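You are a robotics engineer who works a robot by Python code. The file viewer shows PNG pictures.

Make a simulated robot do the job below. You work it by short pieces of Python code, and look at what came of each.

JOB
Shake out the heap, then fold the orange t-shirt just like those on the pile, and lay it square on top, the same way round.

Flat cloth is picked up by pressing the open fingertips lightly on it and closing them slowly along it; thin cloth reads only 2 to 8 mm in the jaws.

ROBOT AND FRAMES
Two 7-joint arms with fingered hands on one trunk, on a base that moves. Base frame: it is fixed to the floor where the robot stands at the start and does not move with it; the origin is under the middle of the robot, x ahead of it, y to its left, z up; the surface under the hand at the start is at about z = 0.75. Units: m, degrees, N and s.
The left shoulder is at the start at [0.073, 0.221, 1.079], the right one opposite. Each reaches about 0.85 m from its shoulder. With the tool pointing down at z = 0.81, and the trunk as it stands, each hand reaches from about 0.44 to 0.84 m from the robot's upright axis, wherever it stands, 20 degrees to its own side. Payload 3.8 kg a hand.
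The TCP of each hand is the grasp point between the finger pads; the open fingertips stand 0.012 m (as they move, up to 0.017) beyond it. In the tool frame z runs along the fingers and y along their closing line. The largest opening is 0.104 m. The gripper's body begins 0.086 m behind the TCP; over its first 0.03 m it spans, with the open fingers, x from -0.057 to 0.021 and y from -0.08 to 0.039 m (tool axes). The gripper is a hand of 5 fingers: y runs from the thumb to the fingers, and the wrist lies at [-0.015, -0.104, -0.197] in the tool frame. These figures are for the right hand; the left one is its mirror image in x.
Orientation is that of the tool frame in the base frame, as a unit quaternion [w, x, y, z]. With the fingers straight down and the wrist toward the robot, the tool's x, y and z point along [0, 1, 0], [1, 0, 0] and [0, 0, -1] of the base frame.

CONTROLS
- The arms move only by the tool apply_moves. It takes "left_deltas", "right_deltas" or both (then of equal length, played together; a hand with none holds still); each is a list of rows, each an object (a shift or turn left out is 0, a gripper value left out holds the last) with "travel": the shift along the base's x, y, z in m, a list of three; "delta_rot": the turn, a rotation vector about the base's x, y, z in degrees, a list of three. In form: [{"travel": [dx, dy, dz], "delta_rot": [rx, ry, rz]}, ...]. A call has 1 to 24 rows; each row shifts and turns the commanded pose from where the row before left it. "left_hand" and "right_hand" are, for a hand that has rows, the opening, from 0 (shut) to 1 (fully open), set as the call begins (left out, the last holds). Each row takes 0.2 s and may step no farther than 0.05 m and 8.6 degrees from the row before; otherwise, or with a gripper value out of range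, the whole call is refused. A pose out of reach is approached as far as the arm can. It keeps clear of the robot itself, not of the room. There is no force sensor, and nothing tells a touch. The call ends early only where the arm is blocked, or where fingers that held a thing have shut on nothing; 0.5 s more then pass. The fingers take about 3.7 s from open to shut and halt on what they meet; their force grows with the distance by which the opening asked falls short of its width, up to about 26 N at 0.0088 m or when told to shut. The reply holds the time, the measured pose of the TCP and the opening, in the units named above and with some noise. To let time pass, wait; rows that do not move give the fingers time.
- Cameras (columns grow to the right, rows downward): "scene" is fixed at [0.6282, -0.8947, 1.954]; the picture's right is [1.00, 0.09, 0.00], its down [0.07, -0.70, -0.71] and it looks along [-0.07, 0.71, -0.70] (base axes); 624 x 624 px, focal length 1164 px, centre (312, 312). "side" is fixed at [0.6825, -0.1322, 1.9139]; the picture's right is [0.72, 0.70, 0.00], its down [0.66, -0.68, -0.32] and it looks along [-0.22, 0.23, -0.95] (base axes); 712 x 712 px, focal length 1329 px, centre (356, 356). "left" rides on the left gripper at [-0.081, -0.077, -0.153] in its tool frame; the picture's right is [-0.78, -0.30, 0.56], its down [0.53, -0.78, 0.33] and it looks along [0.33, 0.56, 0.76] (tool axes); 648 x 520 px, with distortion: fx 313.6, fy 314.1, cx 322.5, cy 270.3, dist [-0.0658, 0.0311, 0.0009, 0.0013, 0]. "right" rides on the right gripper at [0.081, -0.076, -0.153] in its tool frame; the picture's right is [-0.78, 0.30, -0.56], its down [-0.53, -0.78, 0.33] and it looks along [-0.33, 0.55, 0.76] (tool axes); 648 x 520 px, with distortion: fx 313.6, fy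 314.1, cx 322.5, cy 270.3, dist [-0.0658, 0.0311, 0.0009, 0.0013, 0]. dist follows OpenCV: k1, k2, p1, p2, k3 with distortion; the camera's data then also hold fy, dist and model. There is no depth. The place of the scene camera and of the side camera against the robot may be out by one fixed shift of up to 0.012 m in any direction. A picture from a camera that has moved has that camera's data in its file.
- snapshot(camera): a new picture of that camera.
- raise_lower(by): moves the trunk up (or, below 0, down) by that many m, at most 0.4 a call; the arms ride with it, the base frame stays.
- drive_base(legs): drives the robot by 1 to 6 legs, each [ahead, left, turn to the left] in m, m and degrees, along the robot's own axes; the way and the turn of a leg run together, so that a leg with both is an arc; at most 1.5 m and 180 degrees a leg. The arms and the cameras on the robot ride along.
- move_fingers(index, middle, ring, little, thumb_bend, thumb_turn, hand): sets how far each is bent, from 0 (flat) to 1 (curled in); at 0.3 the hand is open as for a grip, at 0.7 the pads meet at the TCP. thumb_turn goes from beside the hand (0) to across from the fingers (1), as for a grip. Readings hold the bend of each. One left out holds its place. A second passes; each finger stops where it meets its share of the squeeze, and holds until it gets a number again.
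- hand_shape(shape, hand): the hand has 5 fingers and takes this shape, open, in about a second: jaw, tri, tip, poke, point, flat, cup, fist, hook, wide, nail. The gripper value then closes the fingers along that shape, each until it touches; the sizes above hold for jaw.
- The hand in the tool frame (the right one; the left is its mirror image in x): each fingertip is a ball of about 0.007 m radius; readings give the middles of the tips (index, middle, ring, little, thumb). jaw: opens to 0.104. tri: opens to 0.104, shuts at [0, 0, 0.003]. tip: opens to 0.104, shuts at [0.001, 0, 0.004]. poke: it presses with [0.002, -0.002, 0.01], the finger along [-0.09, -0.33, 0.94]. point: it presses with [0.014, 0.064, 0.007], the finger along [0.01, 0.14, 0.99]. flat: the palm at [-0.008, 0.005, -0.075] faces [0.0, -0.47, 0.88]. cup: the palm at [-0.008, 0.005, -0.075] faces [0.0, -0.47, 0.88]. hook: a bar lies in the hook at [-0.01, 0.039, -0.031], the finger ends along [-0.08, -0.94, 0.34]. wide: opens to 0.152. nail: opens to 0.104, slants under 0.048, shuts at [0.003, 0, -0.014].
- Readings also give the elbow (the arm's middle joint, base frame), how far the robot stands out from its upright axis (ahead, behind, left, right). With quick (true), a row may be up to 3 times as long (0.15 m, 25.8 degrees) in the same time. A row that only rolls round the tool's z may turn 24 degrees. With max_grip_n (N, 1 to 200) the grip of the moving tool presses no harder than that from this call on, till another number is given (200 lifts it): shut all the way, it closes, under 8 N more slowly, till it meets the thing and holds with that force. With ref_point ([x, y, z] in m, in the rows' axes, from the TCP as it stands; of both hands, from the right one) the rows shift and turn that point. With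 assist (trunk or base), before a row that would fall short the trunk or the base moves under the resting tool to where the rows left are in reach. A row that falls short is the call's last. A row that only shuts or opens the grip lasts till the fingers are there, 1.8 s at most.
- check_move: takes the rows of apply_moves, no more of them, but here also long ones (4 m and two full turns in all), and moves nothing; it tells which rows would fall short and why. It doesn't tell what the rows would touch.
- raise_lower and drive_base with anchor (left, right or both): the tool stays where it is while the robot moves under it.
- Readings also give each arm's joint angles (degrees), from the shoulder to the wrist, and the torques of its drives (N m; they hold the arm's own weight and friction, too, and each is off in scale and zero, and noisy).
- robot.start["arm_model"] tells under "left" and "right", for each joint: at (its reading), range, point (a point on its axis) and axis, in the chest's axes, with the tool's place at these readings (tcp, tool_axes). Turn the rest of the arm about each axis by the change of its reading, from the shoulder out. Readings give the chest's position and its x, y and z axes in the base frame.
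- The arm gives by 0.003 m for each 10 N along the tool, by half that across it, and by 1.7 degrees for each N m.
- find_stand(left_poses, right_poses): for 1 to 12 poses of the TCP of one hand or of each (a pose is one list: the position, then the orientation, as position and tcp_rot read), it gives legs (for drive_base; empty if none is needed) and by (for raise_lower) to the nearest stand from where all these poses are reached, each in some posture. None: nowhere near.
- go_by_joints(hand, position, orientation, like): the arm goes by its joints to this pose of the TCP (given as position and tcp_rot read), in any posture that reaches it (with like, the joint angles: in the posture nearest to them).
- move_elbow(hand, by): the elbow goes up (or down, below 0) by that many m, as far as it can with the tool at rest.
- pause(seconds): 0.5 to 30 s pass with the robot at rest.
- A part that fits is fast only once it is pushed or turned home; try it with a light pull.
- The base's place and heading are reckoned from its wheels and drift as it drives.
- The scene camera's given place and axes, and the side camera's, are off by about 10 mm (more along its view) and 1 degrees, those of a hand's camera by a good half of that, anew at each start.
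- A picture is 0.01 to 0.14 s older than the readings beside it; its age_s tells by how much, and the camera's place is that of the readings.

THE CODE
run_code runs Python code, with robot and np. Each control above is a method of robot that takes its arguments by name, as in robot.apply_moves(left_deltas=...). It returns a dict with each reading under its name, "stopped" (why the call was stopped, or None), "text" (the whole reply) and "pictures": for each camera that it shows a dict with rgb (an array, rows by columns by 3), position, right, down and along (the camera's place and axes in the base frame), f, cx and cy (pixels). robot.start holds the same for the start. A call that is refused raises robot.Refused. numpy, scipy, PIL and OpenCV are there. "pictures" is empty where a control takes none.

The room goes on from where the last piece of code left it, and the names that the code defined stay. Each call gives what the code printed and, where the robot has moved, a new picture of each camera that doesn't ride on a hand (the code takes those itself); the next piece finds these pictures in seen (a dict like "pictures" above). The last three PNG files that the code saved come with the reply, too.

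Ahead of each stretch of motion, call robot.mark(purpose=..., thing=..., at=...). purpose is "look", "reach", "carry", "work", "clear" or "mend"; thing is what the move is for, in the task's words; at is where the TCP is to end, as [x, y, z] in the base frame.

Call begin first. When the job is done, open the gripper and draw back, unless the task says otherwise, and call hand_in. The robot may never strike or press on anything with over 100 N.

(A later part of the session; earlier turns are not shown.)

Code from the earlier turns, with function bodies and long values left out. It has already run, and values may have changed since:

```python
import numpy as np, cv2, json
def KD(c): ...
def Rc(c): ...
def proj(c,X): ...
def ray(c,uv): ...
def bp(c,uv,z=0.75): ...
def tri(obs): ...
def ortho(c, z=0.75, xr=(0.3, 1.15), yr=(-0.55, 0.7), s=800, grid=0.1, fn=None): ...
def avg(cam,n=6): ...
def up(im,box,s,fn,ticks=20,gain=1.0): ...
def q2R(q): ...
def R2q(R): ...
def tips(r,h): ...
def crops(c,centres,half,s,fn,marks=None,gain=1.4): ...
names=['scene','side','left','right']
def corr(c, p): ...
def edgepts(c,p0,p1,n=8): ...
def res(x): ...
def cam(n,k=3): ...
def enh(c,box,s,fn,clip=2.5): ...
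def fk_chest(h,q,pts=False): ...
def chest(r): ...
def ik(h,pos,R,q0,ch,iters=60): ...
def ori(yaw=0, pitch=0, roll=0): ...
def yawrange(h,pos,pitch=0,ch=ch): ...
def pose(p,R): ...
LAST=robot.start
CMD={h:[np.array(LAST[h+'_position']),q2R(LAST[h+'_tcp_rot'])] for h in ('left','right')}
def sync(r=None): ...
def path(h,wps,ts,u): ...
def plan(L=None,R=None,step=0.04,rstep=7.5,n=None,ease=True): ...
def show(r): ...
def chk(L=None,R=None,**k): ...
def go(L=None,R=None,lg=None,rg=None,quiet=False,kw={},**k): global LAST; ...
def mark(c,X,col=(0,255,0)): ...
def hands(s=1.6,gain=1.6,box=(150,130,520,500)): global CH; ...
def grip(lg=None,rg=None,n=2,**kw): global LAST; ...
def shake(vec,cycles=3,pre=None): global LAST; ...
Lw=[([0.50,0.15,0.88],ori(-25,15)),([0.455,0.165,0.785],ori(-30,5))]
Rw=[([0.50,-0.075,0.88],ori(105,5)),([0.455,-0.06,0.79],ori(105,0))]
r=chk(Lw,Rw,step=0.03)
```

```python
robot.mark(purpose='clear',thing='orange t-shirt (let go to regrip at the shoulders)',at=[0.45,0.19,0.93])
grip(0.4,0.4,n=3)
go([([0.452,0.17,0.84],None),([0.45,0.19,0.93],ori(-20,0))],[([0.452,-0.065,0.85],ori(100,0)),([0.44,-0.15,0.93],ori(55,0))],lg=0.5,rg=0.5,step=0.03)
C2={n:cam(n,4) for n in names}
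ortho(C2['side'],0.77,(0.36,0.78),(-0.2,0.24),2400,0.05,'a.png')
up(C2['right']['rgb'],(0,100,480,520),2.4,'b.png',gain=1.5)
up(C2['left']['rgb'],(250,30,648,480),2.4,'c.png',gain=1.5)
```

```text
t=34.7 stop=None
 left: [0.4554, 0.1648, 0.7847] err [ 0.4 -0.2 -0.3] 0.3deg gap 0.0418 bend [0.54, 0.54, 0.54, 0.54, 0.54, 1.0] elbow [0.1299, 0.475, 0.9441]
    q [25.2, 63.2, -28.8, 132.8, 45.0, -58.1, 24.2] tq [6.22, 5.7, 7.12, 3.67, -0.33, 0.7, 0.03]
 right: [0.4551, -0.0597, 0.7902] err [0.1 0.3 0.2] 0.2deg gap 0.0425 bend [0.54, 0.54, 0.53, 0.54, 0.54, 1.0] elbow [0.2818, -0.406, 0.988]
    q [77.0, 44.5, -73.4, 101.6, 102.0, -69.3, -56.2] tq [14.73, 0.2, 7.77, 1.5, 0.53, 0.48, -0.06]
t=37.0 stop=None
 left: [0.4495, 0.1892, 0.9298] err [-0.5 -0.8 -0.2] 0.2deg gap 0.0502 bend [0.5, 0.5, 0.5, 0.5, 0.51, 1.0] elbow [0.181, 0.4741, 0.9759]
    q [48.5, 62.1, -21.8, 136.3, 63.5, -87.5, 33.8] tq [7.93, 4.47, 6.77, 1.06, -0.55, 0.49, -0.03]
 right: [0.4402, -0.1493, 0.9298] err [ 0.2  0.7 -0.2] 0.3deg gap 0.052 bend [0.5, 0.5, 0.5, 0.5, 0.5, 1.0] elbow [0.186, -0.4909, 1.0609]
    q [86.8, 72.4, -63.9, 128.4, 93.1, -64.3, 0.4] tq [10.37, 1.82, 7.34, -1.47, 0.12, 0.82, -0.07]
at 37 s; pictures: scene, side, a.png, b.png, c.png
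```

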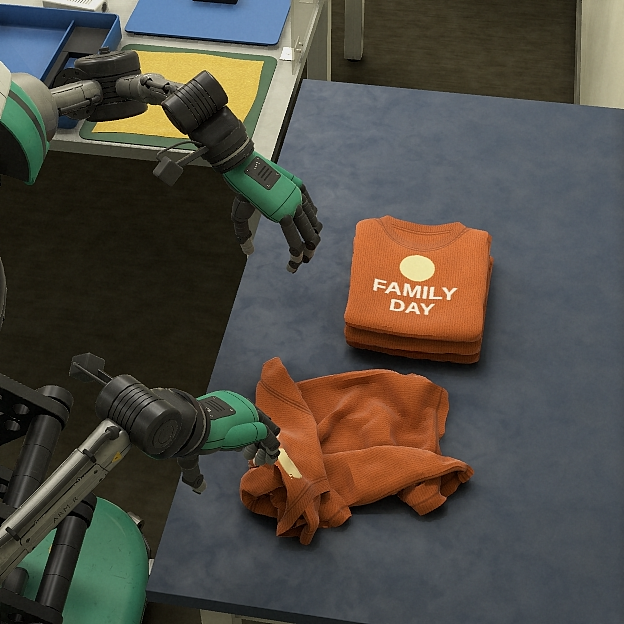

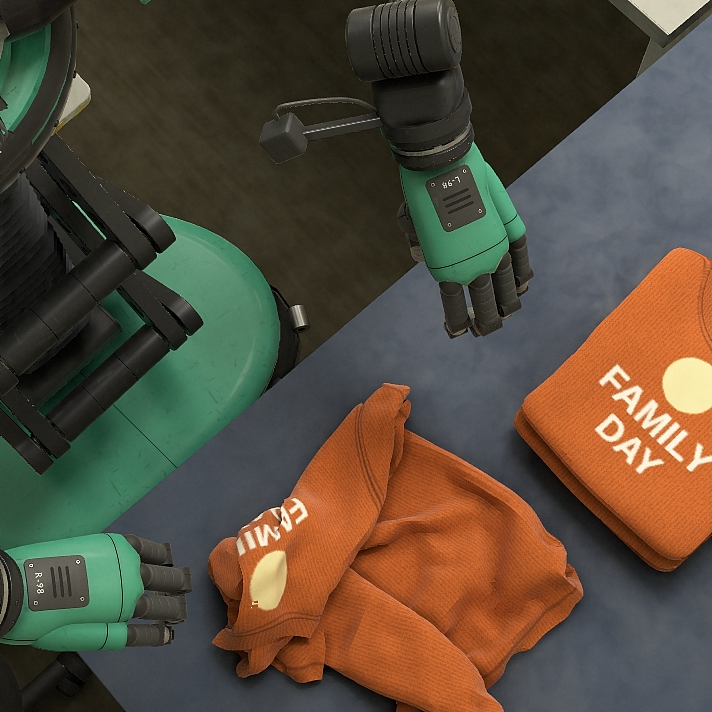

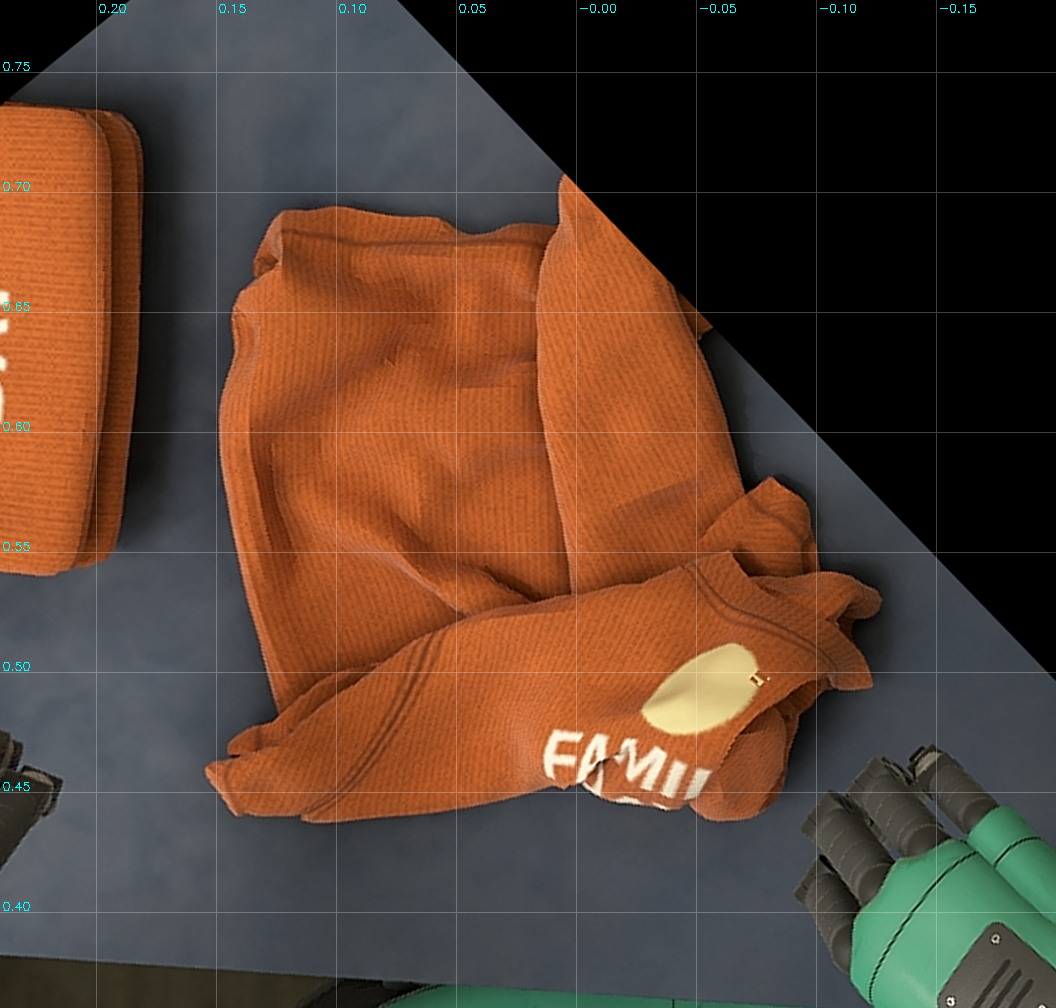

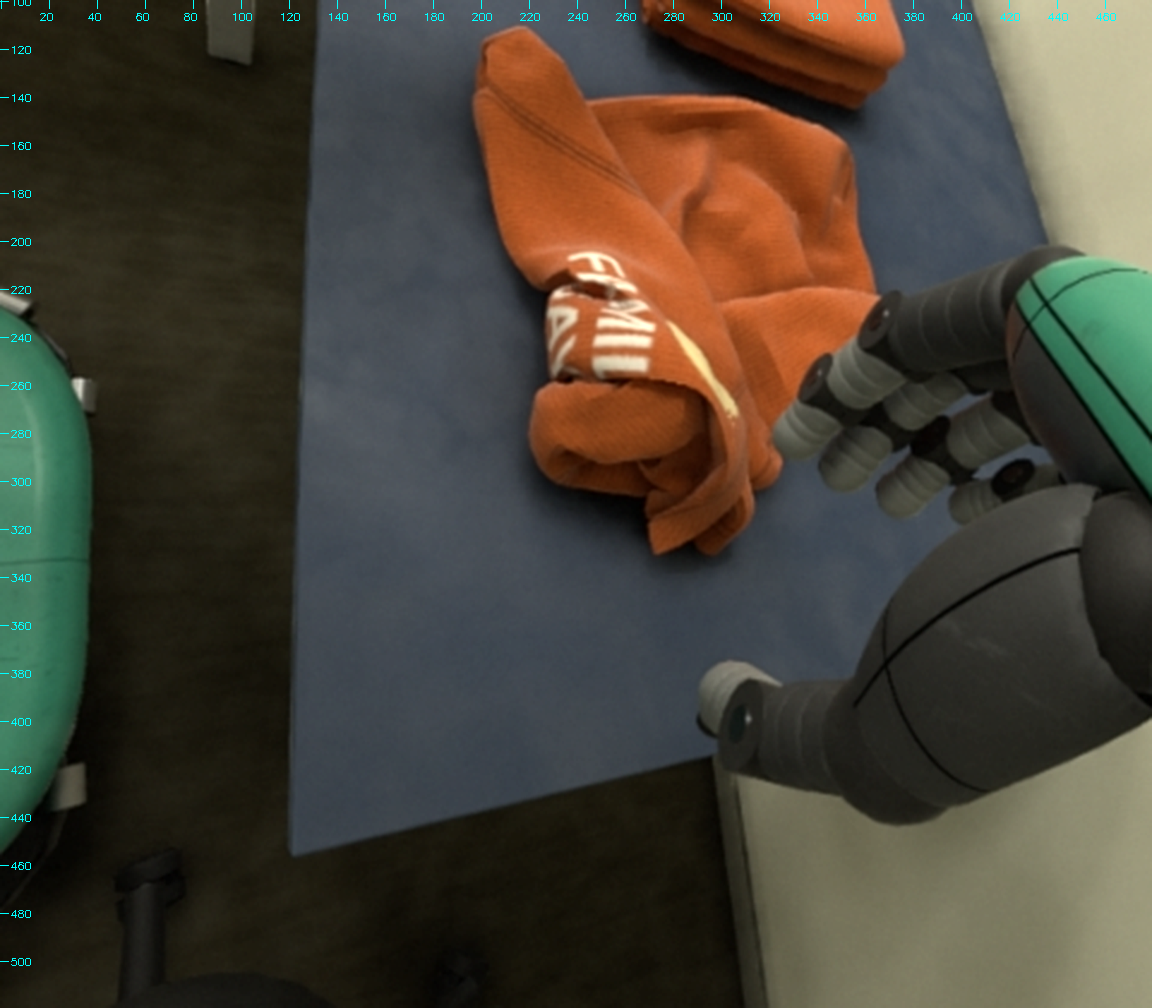

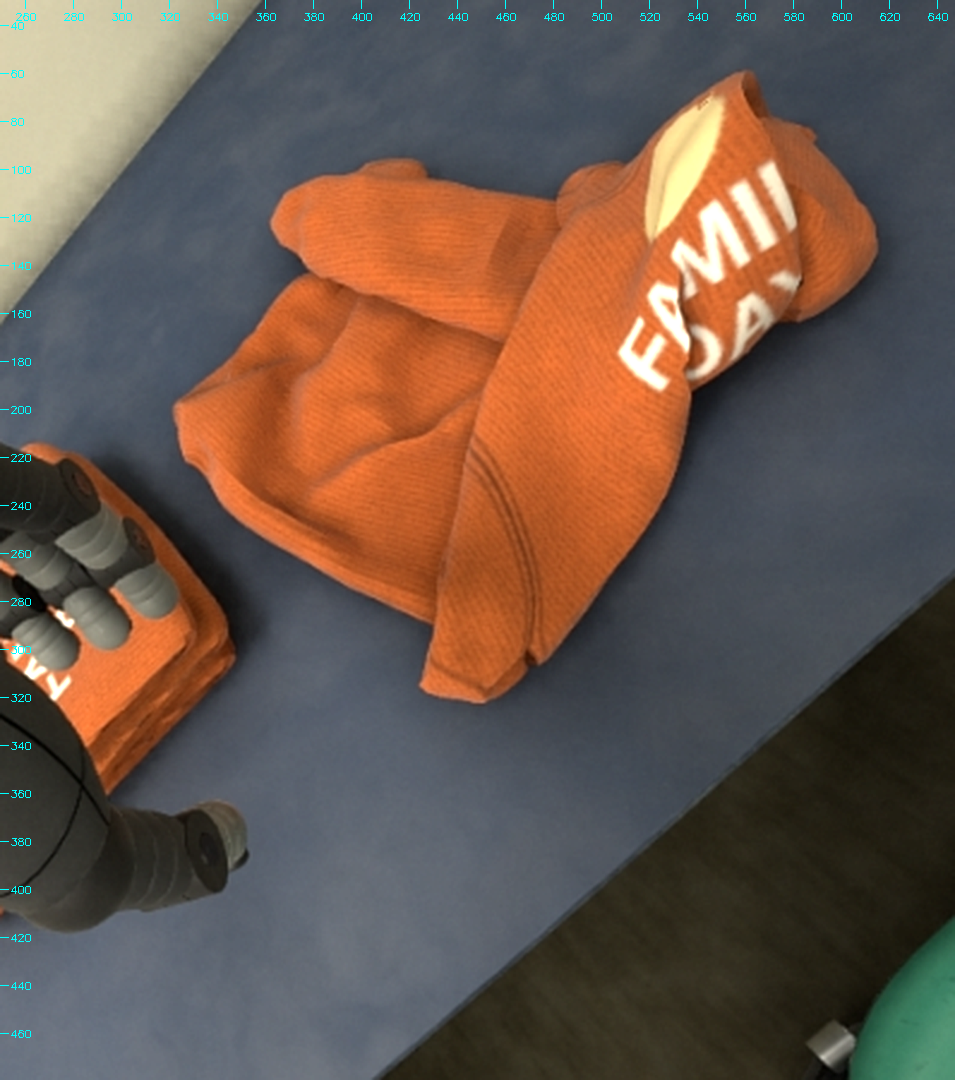

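```python
C2={n:cam(n,12) for n in names}
enh(C2['scene'],(365,360,490,530),7,'a.png')
enh(C2['scene'],(232,440,372,555),8,'b.png')
enh(C2['side'],(440,490,600,712),5,'c.png')
```

```text
at 37 s; pictures: a.png, b.png, c.png
```

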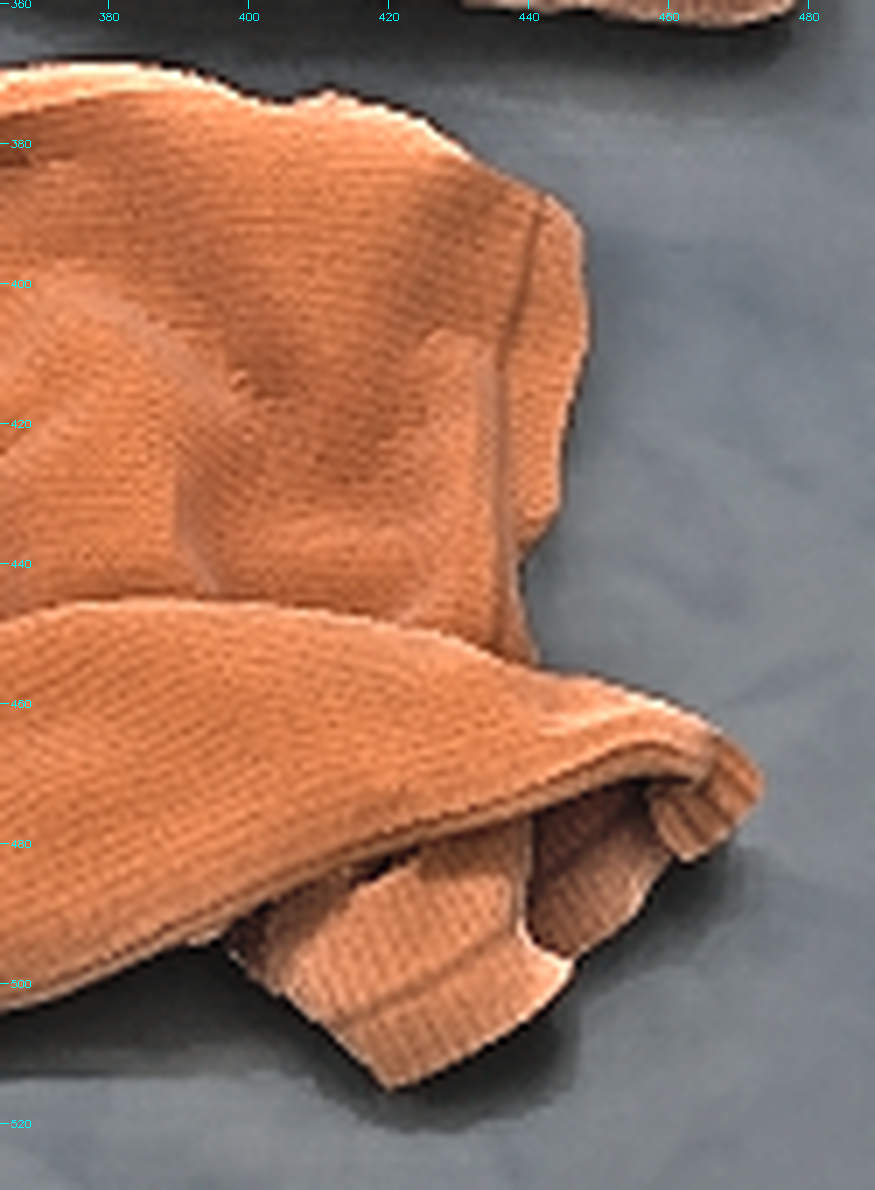

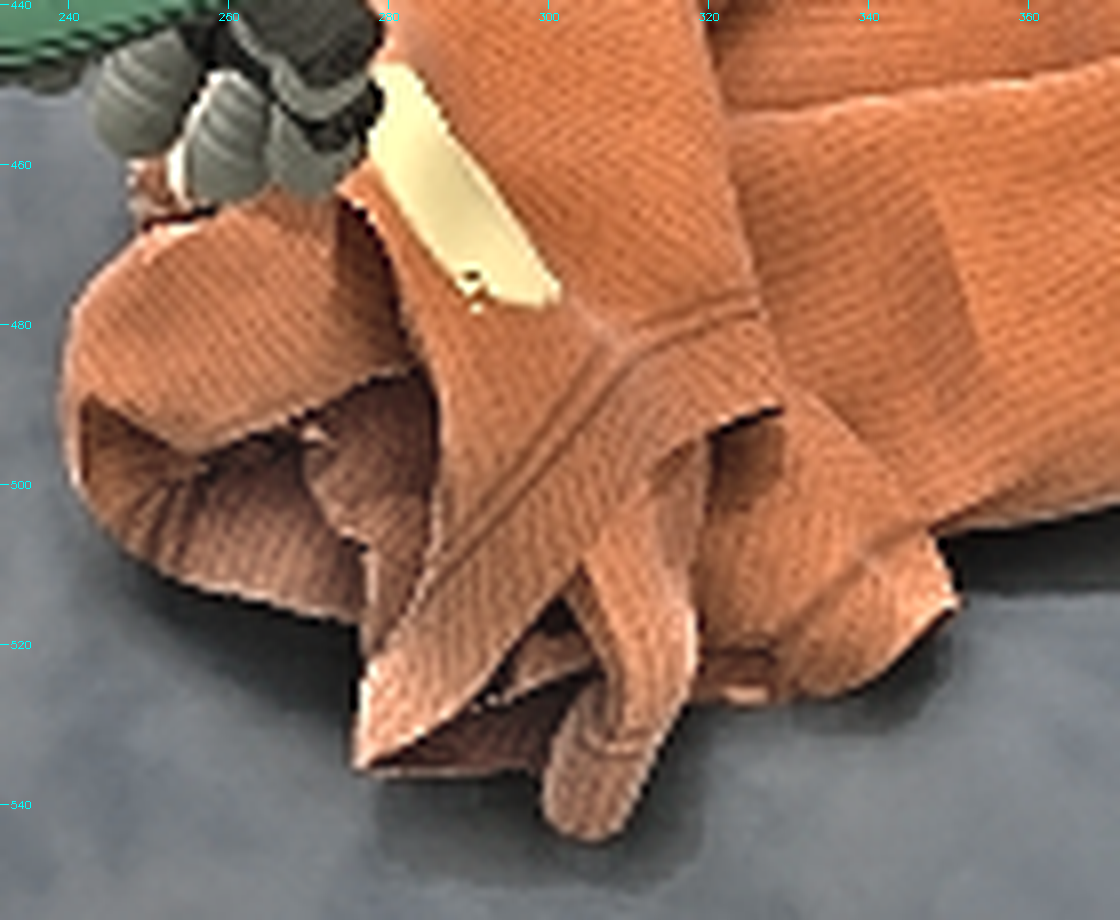

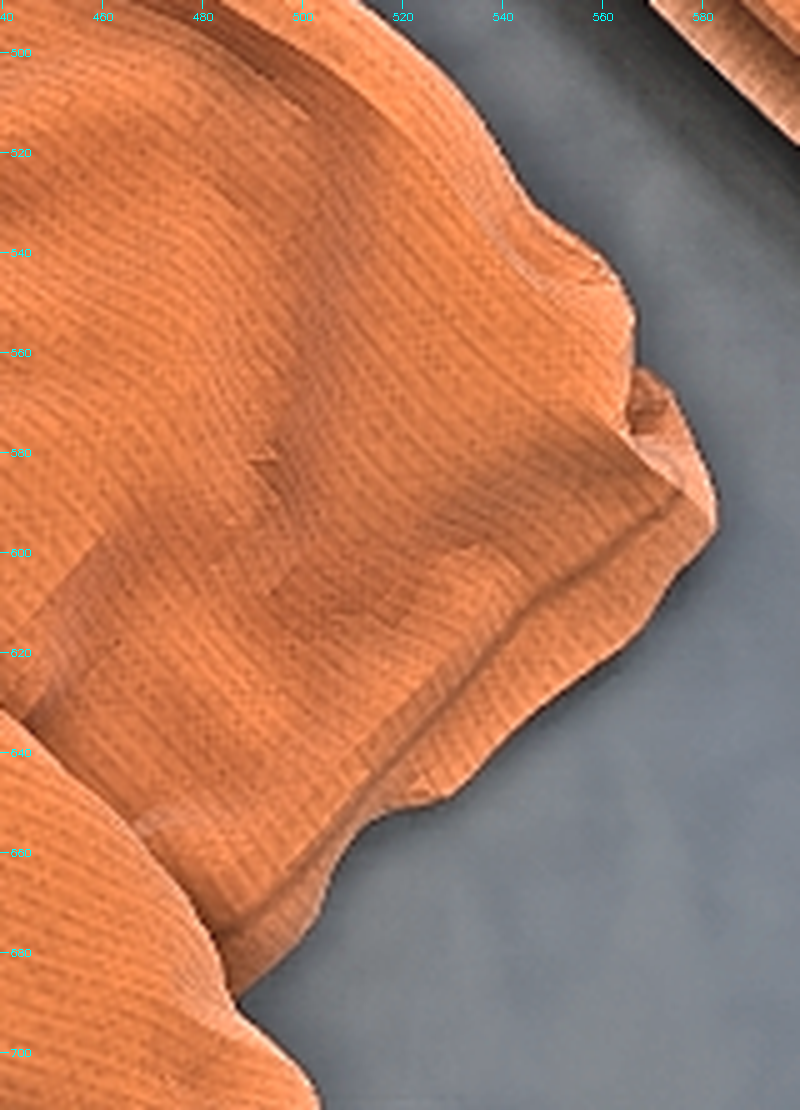

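```python
enh(C2['side'],(195,520,375,700),6,'a.png')
enh(C2['left'],(310,85,450,245),6.5,'b.png')
ortho(C2['scene'],0.765,(0.40,0.78),(-0.17,0.2),2600,0.05,'c.png')
```

```text
at 37 s; pictures: a.png, b.png, c.png
```

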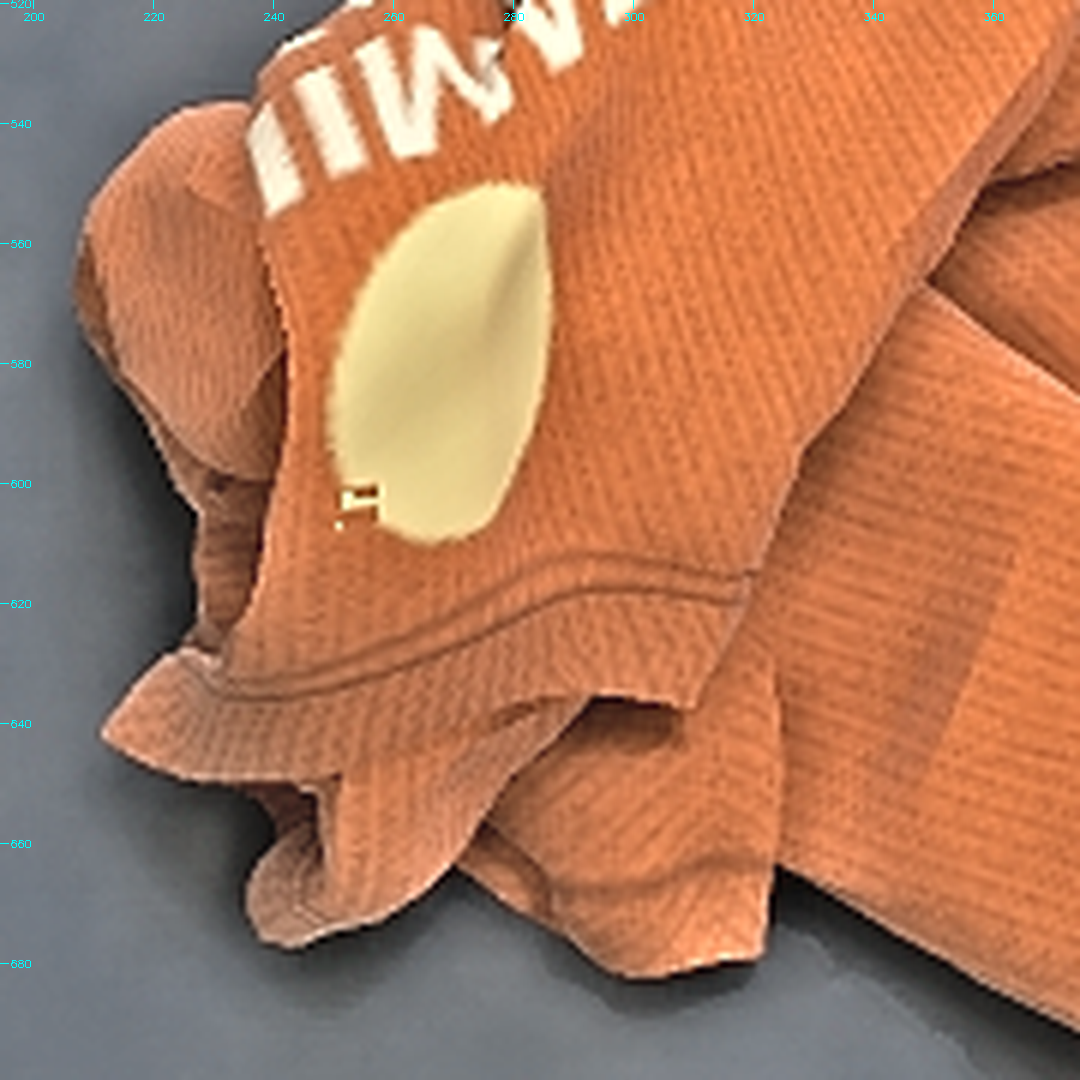

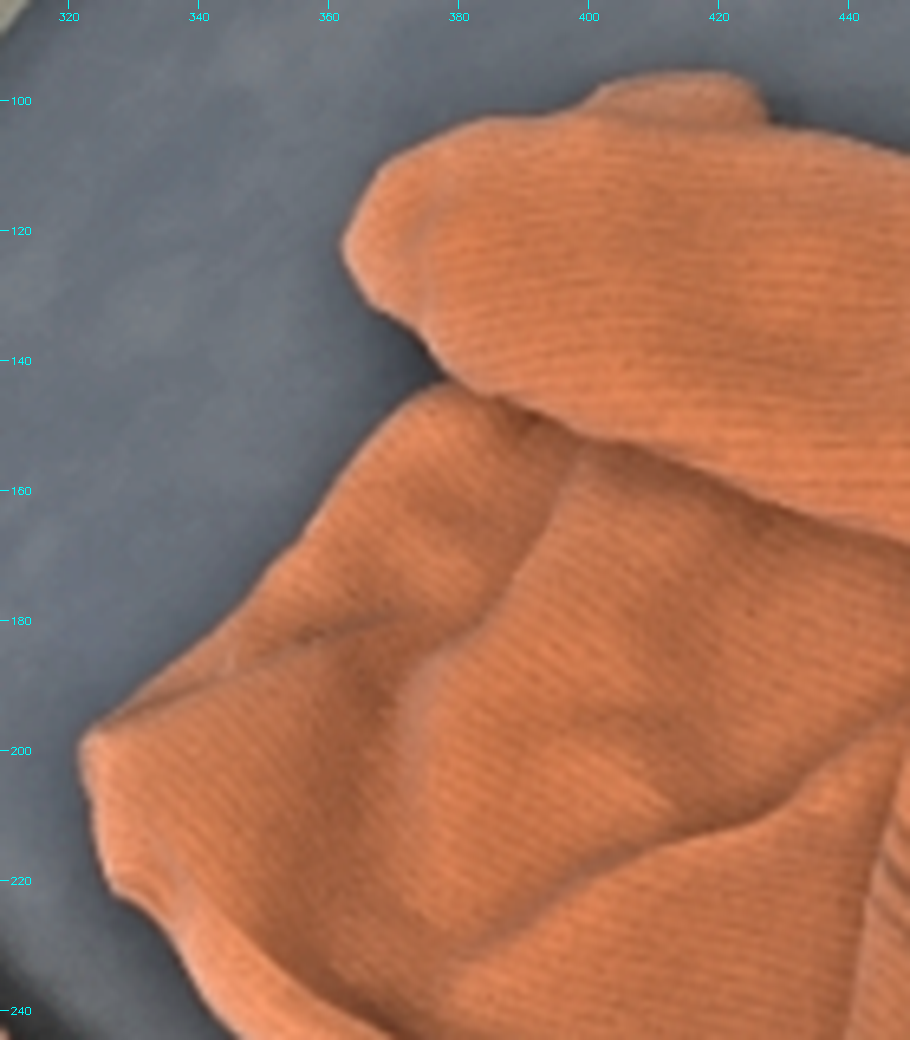

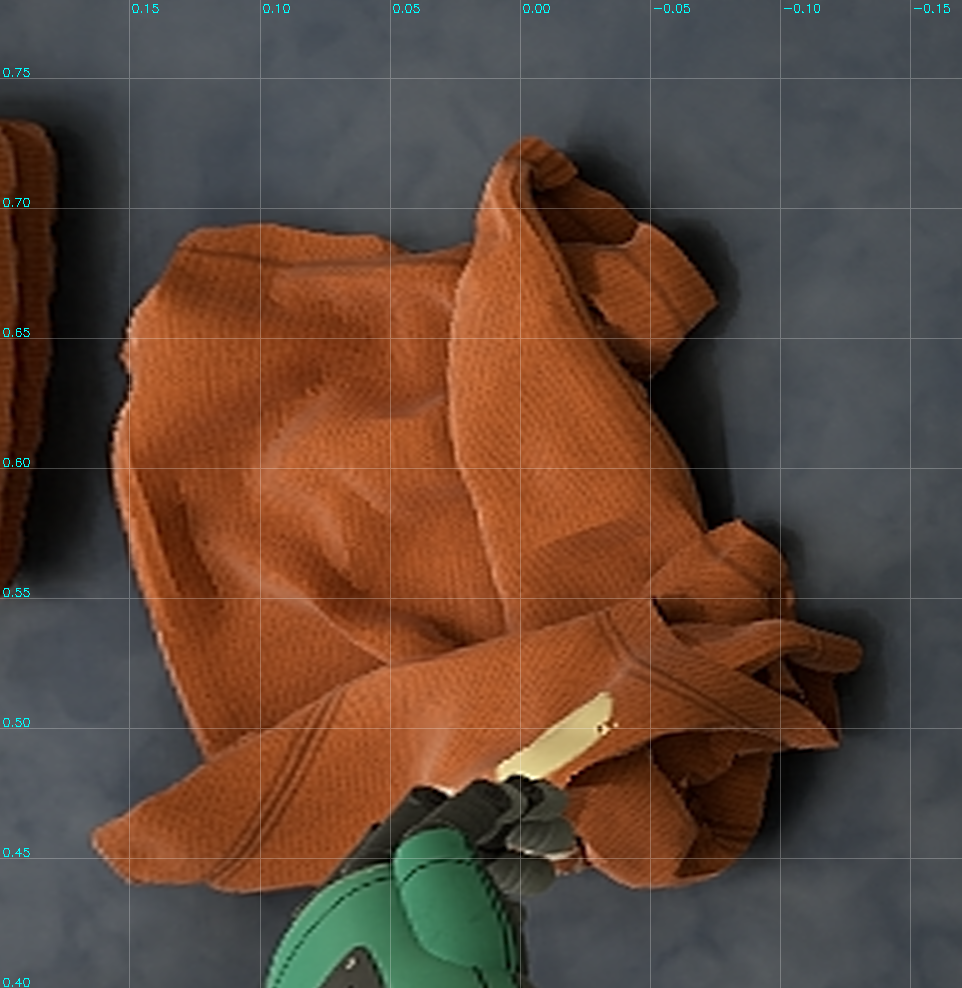

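```python
print('Lc',tri([(C2['side'],(582,594)),(C2['left'],(322,199)),(C2['scene'],(446,392))]))
print('Lc2',tri([(C2['side'],(568,564)),(C2['left'],(327,221))]))
print('Rc',tri([(C2['scene'],(473,472)),(C2['left'],(362,122))]))
print(bp(C2['scene'],[(462,482),(457,474),(465,470),(455,465),(440,472),(420,479)],0.775).round(3))
print(bp(C2['scene'],[(462,482),(457,474),(455,490),(445,497),(421,515)],0.755).round(3))
print('flap',tri([(C2['scene'],(441,455)),(C2['left'],(383,145)),(C2['side'],(486,690))]))
print('sh',tri([(C2['scene'],(309,400)),(C2['left'],(447,211)),(C2['side'],(382,507))]))
print('neck',tri([(C2['scene'],(329,490.5)),(C2['side'],(310,637))]))
Lw=[([0.58,0.15,0.92],ori(-30,0)),([0.675,0.125,0.85],ori(-35,5))]
Rw=[([0.58,-0.09,0.93],ori(45,0)),([0.715,-0.015,0.86],ori(35,10))]
chk(Lw+[([0.675,0.125,0.766],None)],Rw+[([0.715,-0.015,0.77],None)])
```

```text
Lc (array([0.69041238, 0.12089995, 0.76948115]), [0.0017, 0.0011, 0.0009])
Lc2 (array([0.66594426, 0.13805685, 0.7574511 ]), [0.0017, 0.0017])
Rc (array([ 0.72702515, -0.00644009,  0.76851318]), [0.0007, 0.0007])
[[ 0.713 -0.029  0.775]
 [ 0.706 -0.017  0.775]
 [ 0.716 -0.01   0.775]
 [ 0.704 -0.003  0.775]
 [ 0.685 -0.016  0.775]
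 [ 0.661 -0.029  0.775]]
[[ 0.714 -0.014  0.755]
 [ 0.708 -0.002  0.755]
 [ 0.706 -0.027  0.755]
 [ 0.693 -0.039  0.755]
 [ 0.665 -0.069  0.755]]
flap (array([0.68283539, 0.01112275, 0.76044454]), [0.009, 0.009, 0.004])
sh (array([0.51451634, 0.05781961, 0.79625749]), [0.0061, 0.0059, 0.0073])
neck (array([ 0.55162839, -0.06402164,  0.78329116]), [0.0005, 0.0005])
13 rows: every row is in reach
left fingertips at the last pose, as now bent (base frame): [[0.699, 0.1, 0.765], [0.709, 0.114, 0.765], [0.718, 0.127, 0.769], [0.727, 0.14, 0.781], [0.648, 0.144, 0.76]]
right fingertips at the last pose, as now bent (base frame): [[0.739, 0.01, 0.772], [0.748, -0.004, 0.772], [0.758, -0.018, 0.776], [0.765, -0.03, 0.788], [0.688, -0.033, 0.761]]
at 37 s; pictures: scene, side
```

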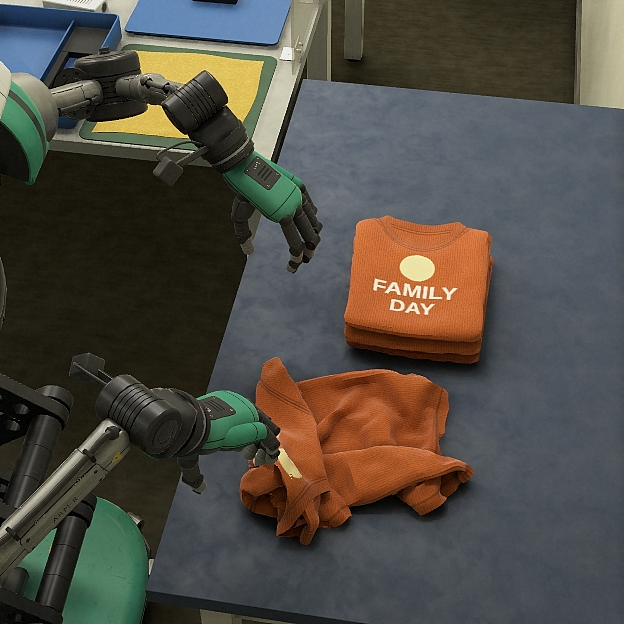

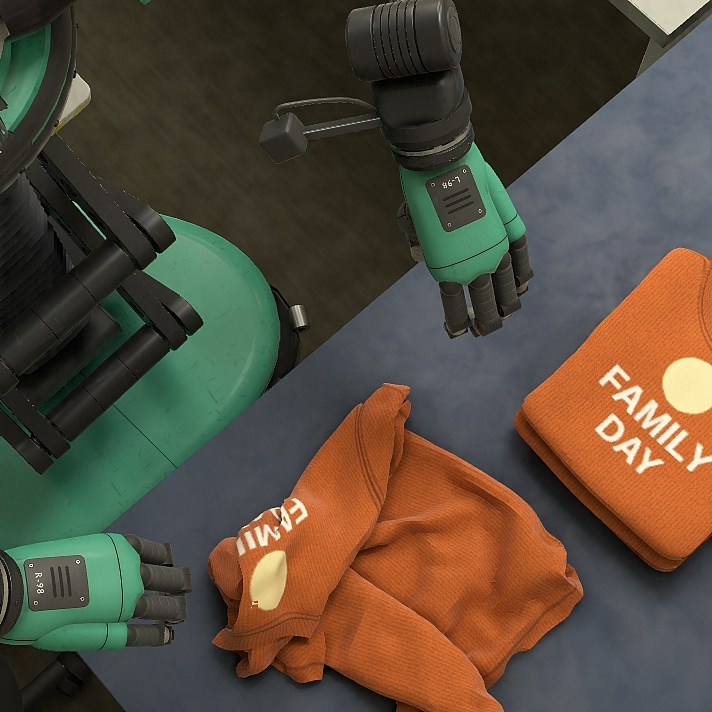

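```python
Lw=[([0.58,0.15,0.91],ori(-28,0)),([0.68,0.12,0.82],ori(-35,0))]
Rw=[([0.59,-0.08,0.92],ori(62,0,-5)),([0.718,-0.008,0.83],ori(72,0,-12))]
r=chk(Lw+[([0.68,0.12,0.766],None)],Rw+[([0.718,-0.008,0.77],None)])
if 'every row is in reach' in r['text']:
    robot.mark(purpose='reach',thing='orange t-shirt (both hem corners)',at=[0.68,0.12,0.766])
    go(Lw,Rw,lg=0.5,rg=0.5)
    hands(s=2.2,box=(220,200,500,480),gain=1.6)
```

```text
12 rows: every row is in reach
left fingertips at the last pose, as now bent (base frame): [[0.704, 0.096, 0.762], [0.713, 0.11, 0.762], [0.723, 0.122, 0.766], [0.733, 0.135, 0.778], [0.652, 0.139, 0.763]]
right fingertips at the last pose, as now bent (base frame): [[0.723, 0.026, 0.765], [0.739, 0.02, 0.768], [0.755, 0.017, 0.776], [0.766, 0.014, 0.79], [0.708, -0.04, 0.767]]
t=39.5 stop=None
 left: [0.6797, 0.1191, 0.8198] err [-0.3 -0.9 -0.2] 0.2deg gap 0.0502 bend [0.5, 0.5, 0.5, 0.5, 0.51, 1.0] elbow [0.3111, 0.327, 0.945]
    q [68.8, 25.3, -43.2, 73.0, 54.3, -69.0, -6.0] tq [14.25, 1.49, 6.73, 4.79, -0.06, 0.77, 0.07]
 right: [0.7179, -0.0076, 0.8304] err [-0.1  0.4  0.4] 0.1deg gap 0.052 bend [0.5, 0.5, 0.5, 0.5, 0.5, 1.0] elbow [0.3611, -0.237, 1.027]
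    q [90.7, 8.5, -71.0, 40.5, 88.7, -57.7, -51.8] tq [20.08, -0.65, 4.99, 2.02, 0.32, 0.76, 0.0]
at 39 s; pictures: scene, side, a.png, b.png
```

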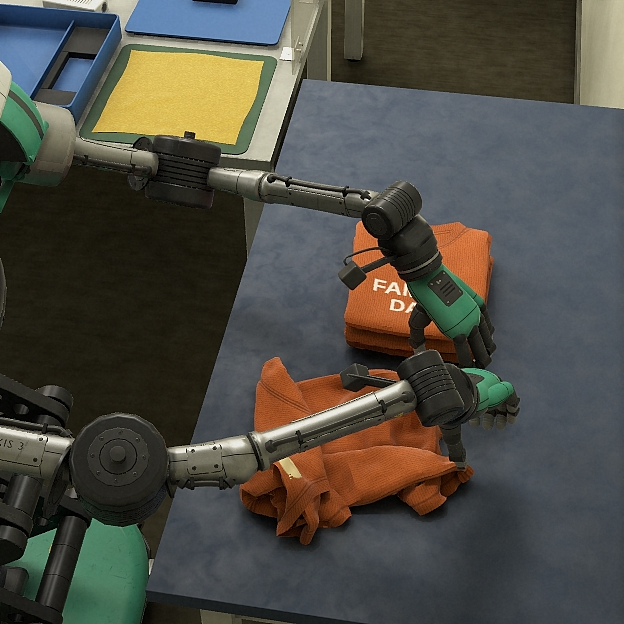

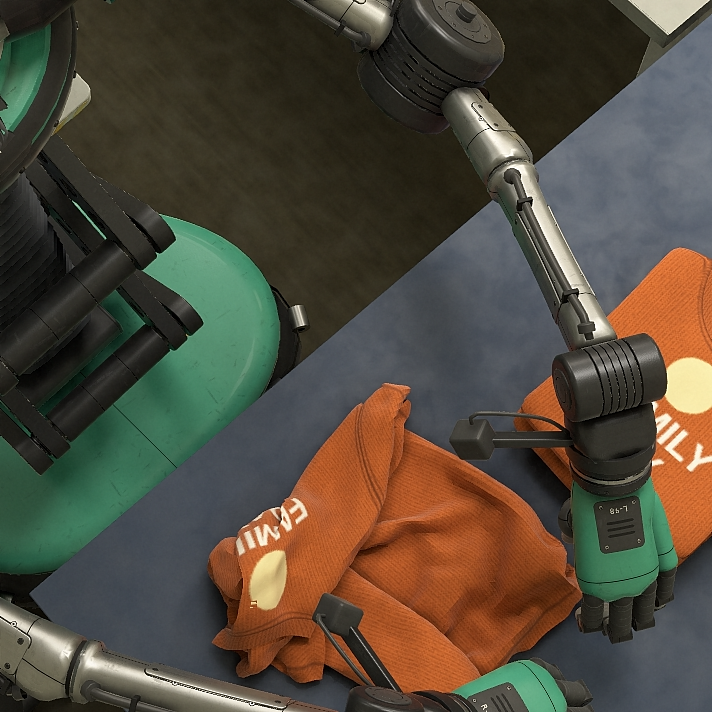

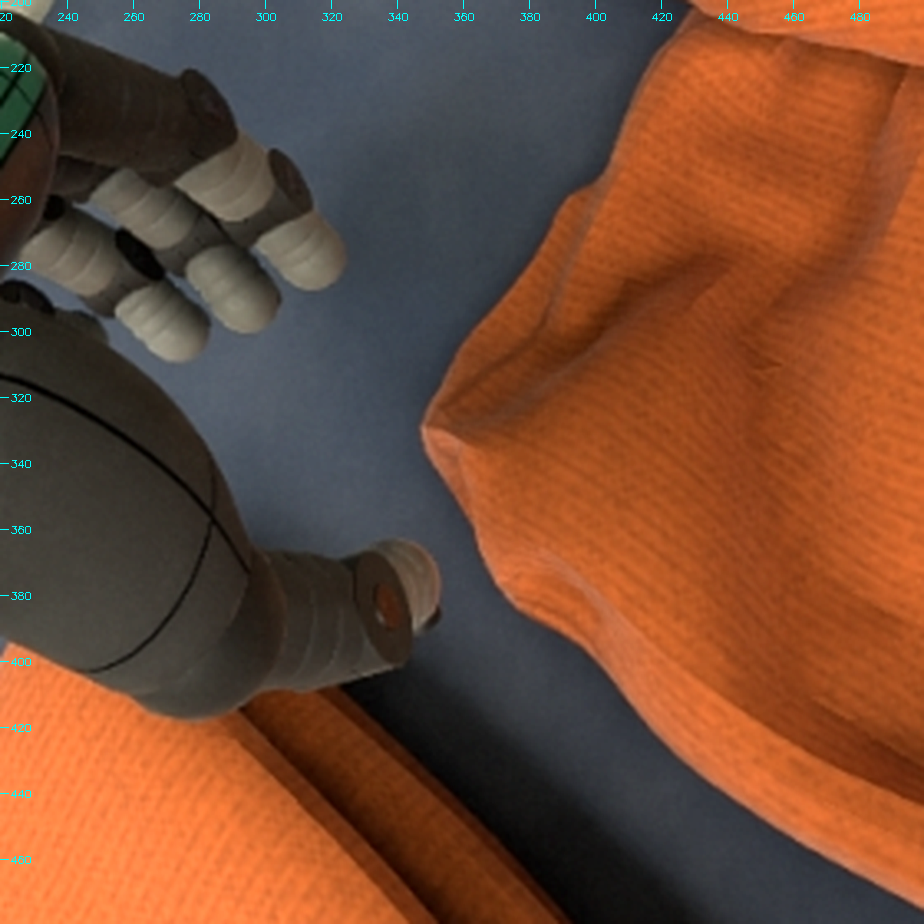

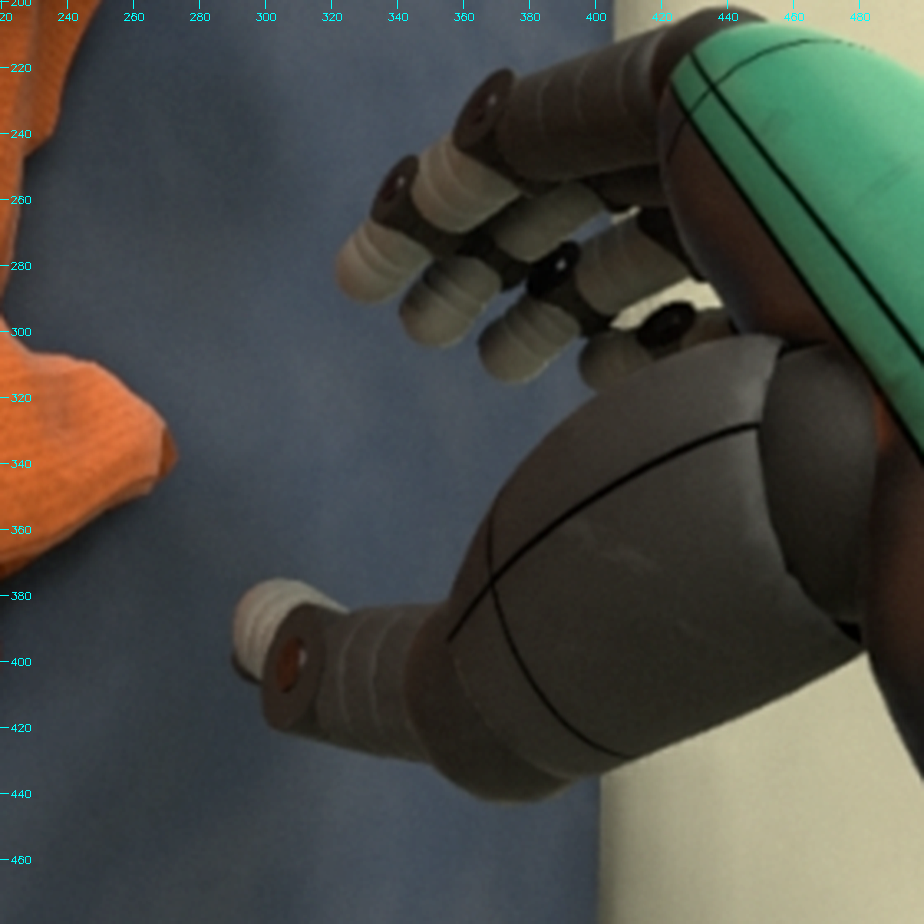

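```python
print('Lc',tri([(CH['left'],(348,329)),(C2['side'],(582,594)),(C2['scene'],(446,392))]))
print('Rc',tri([(CH['right'],(273,337)),(C2['scene'],(473,472)),(C2['left'],(362,122))]))
print(bp(CH['right'],[(273,337),(265,349),(250,310),(222,300),(240,362)],0.772).round(3))
go([([0.679,0.12,0.785],None),([0.679,0.12,0.767],None)],[([0.716,-0.006,0.79],None),([0.716,-0.006,0.771],None)],step=0.02)
hands(s=2.2,box=(220,200,500,480),gain=1.6)
```

```text
Lc (array([0.69025588, 0.11985793, 0.77007516]), [0.0023, 0.0026, 0.0005])
Rc (array([ 0.72698227, -0.00591758,  0.76859312]), [0.0009, 0.0011, 0.0006])
[[ 0.725 -0.006  0.772]
 [ 0.719 -0.015  0.772]
 [ 0.703  0.008  0.772]
 [ 0.681  0.01   0.772]
 [ 0.702 -0.026  0.772]]
t=40.6 stop=None
 left: [0.6789, 0.119, 0.7664] err [-0.1 -1.  -0.6] 0.3deg gap 0.0502 bend [0.5, 0.5, 0.5, 0.5, 0.51, 1.0] elbow [0.3021, 0.323, 0.926]
    q [64.5, 24.4, -44.0, 70.2, 52.9, -63.2, -8.0] tq [14.21, 1.54, 6.51, 5.02, 0.04, 0.73, 0.04]
 right: [0.7165, -0.0052, 0.7704] err [ 0.5  0.8 -0.6] 0.1deg gap 0.052 bend [0.5, 0.5, 0.5, 0.5, 0.5, 1.0] elbow [0.3559, -0.2219, 1.0021]
    q [85.5, 5.7, -70.1, 35.1, 87.8, -53.2, -56.9] tq [20.98, -0.92, 4.49, 2.18, 0.47, 0.8, 0.02]
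at 41 s; pictures: scene, side, a.png, b.png
```

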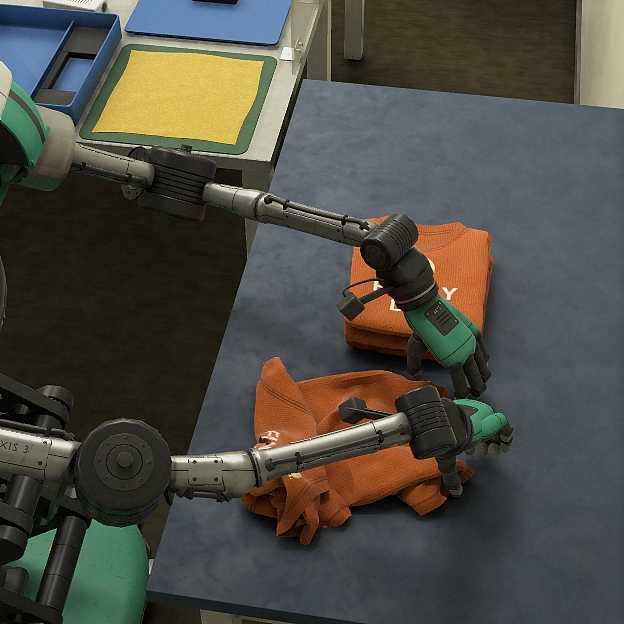

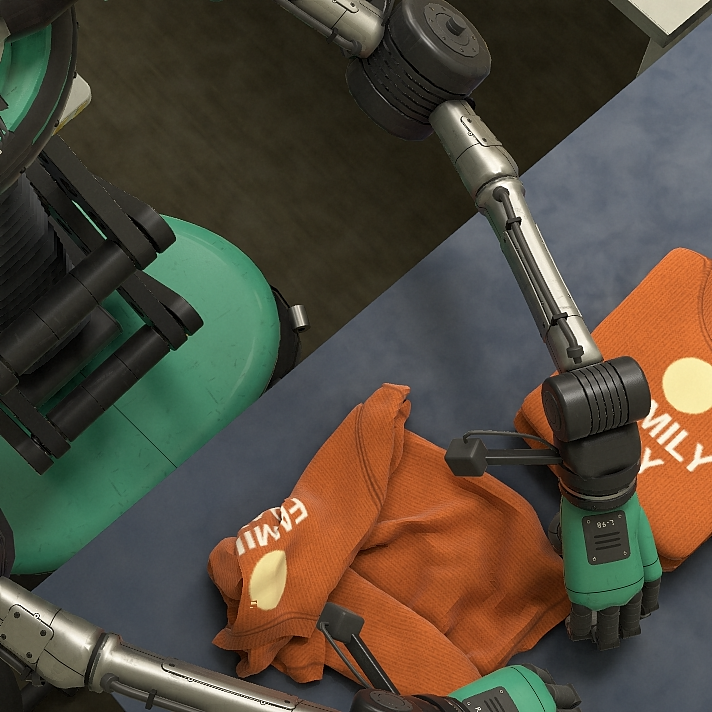

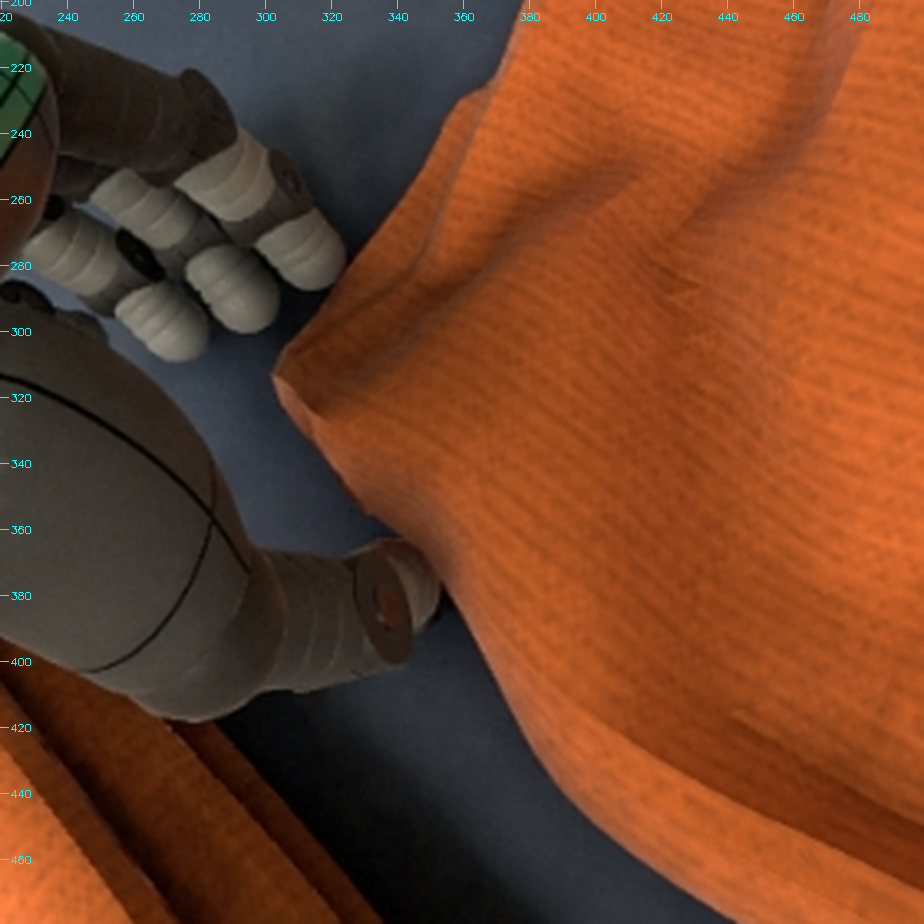

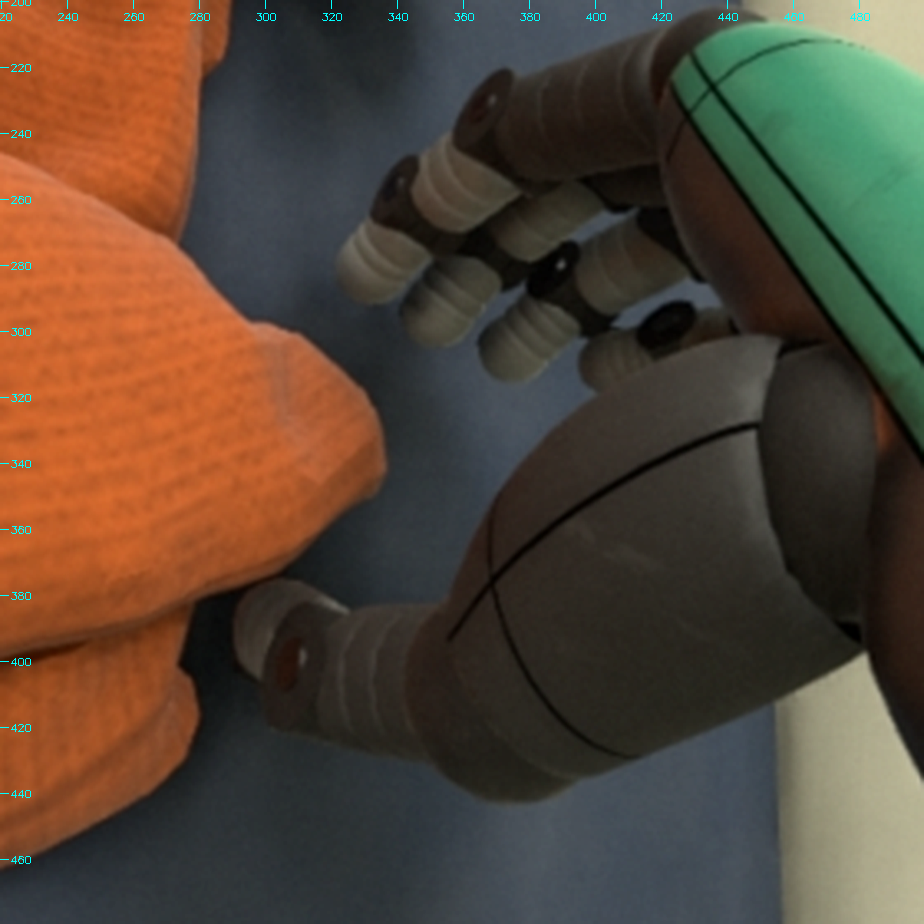

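```python
go([([0.677,0.117,0.764],None)],[([0.710,-0.005,0.769],None)],n=1,quiet=True)
r=grip(0,0,n=4)
print(r['left_fingertips'],r['right_fingertips'])
hands(s=2.2,box=(220,200,500,480),gain=1.6)
```

```text
t=44.9 stop=None
 left: [0.6772, 0.1167, 0.7646] err [ 0.2 -0.3  0.6] 0.3deg gap 0.0 bend [0.66, 0.72, 0.72, 0.72, 0.7, 1.0] elbow [0.3011, 0.323, 0.9249]
    q [64.2, 24.4, -44.1, 70.6, 52.6, -63.0, -7.6] tq [12.83, 1.63, 5.71, 4.1, -0.14, 0.49, -0.05]
 right: [0.7106, -0.0048, 0.769] err [0.6 0.2 0. ] 0.1deg gap 0.0 bend [0.68, 0.71, 0.72, 0.72, 0.7, 1.0] elbow [0.3549, -0.2329, 0.998]
    q [84.7, 7.7, -70.7, 39.4, 86.8, -52.8, -54.3] tq [20.31, -1.52, 4.74, 2.54, 0.39, 0.68, -0.01]
[[-0.0064, 0.0054, 0.0058], [0.0122, -0.0004, 0.0021], [0.0272, -0.0008, 0.0006], [0.0429, 0.0018, -0.0115], [0.0021, -0.0038, 0.0034]] [[0.0076, 0.0053, 0.0058], [-0.012, -0.0007, 0.0058], [-0.0276, -0.001, 0.002], [-0.0426, 0.0007, -0.0116], [0.0014, -0.005, 0.0028]]
at 45 s; pictures: scene, side, a.png, b.png
```

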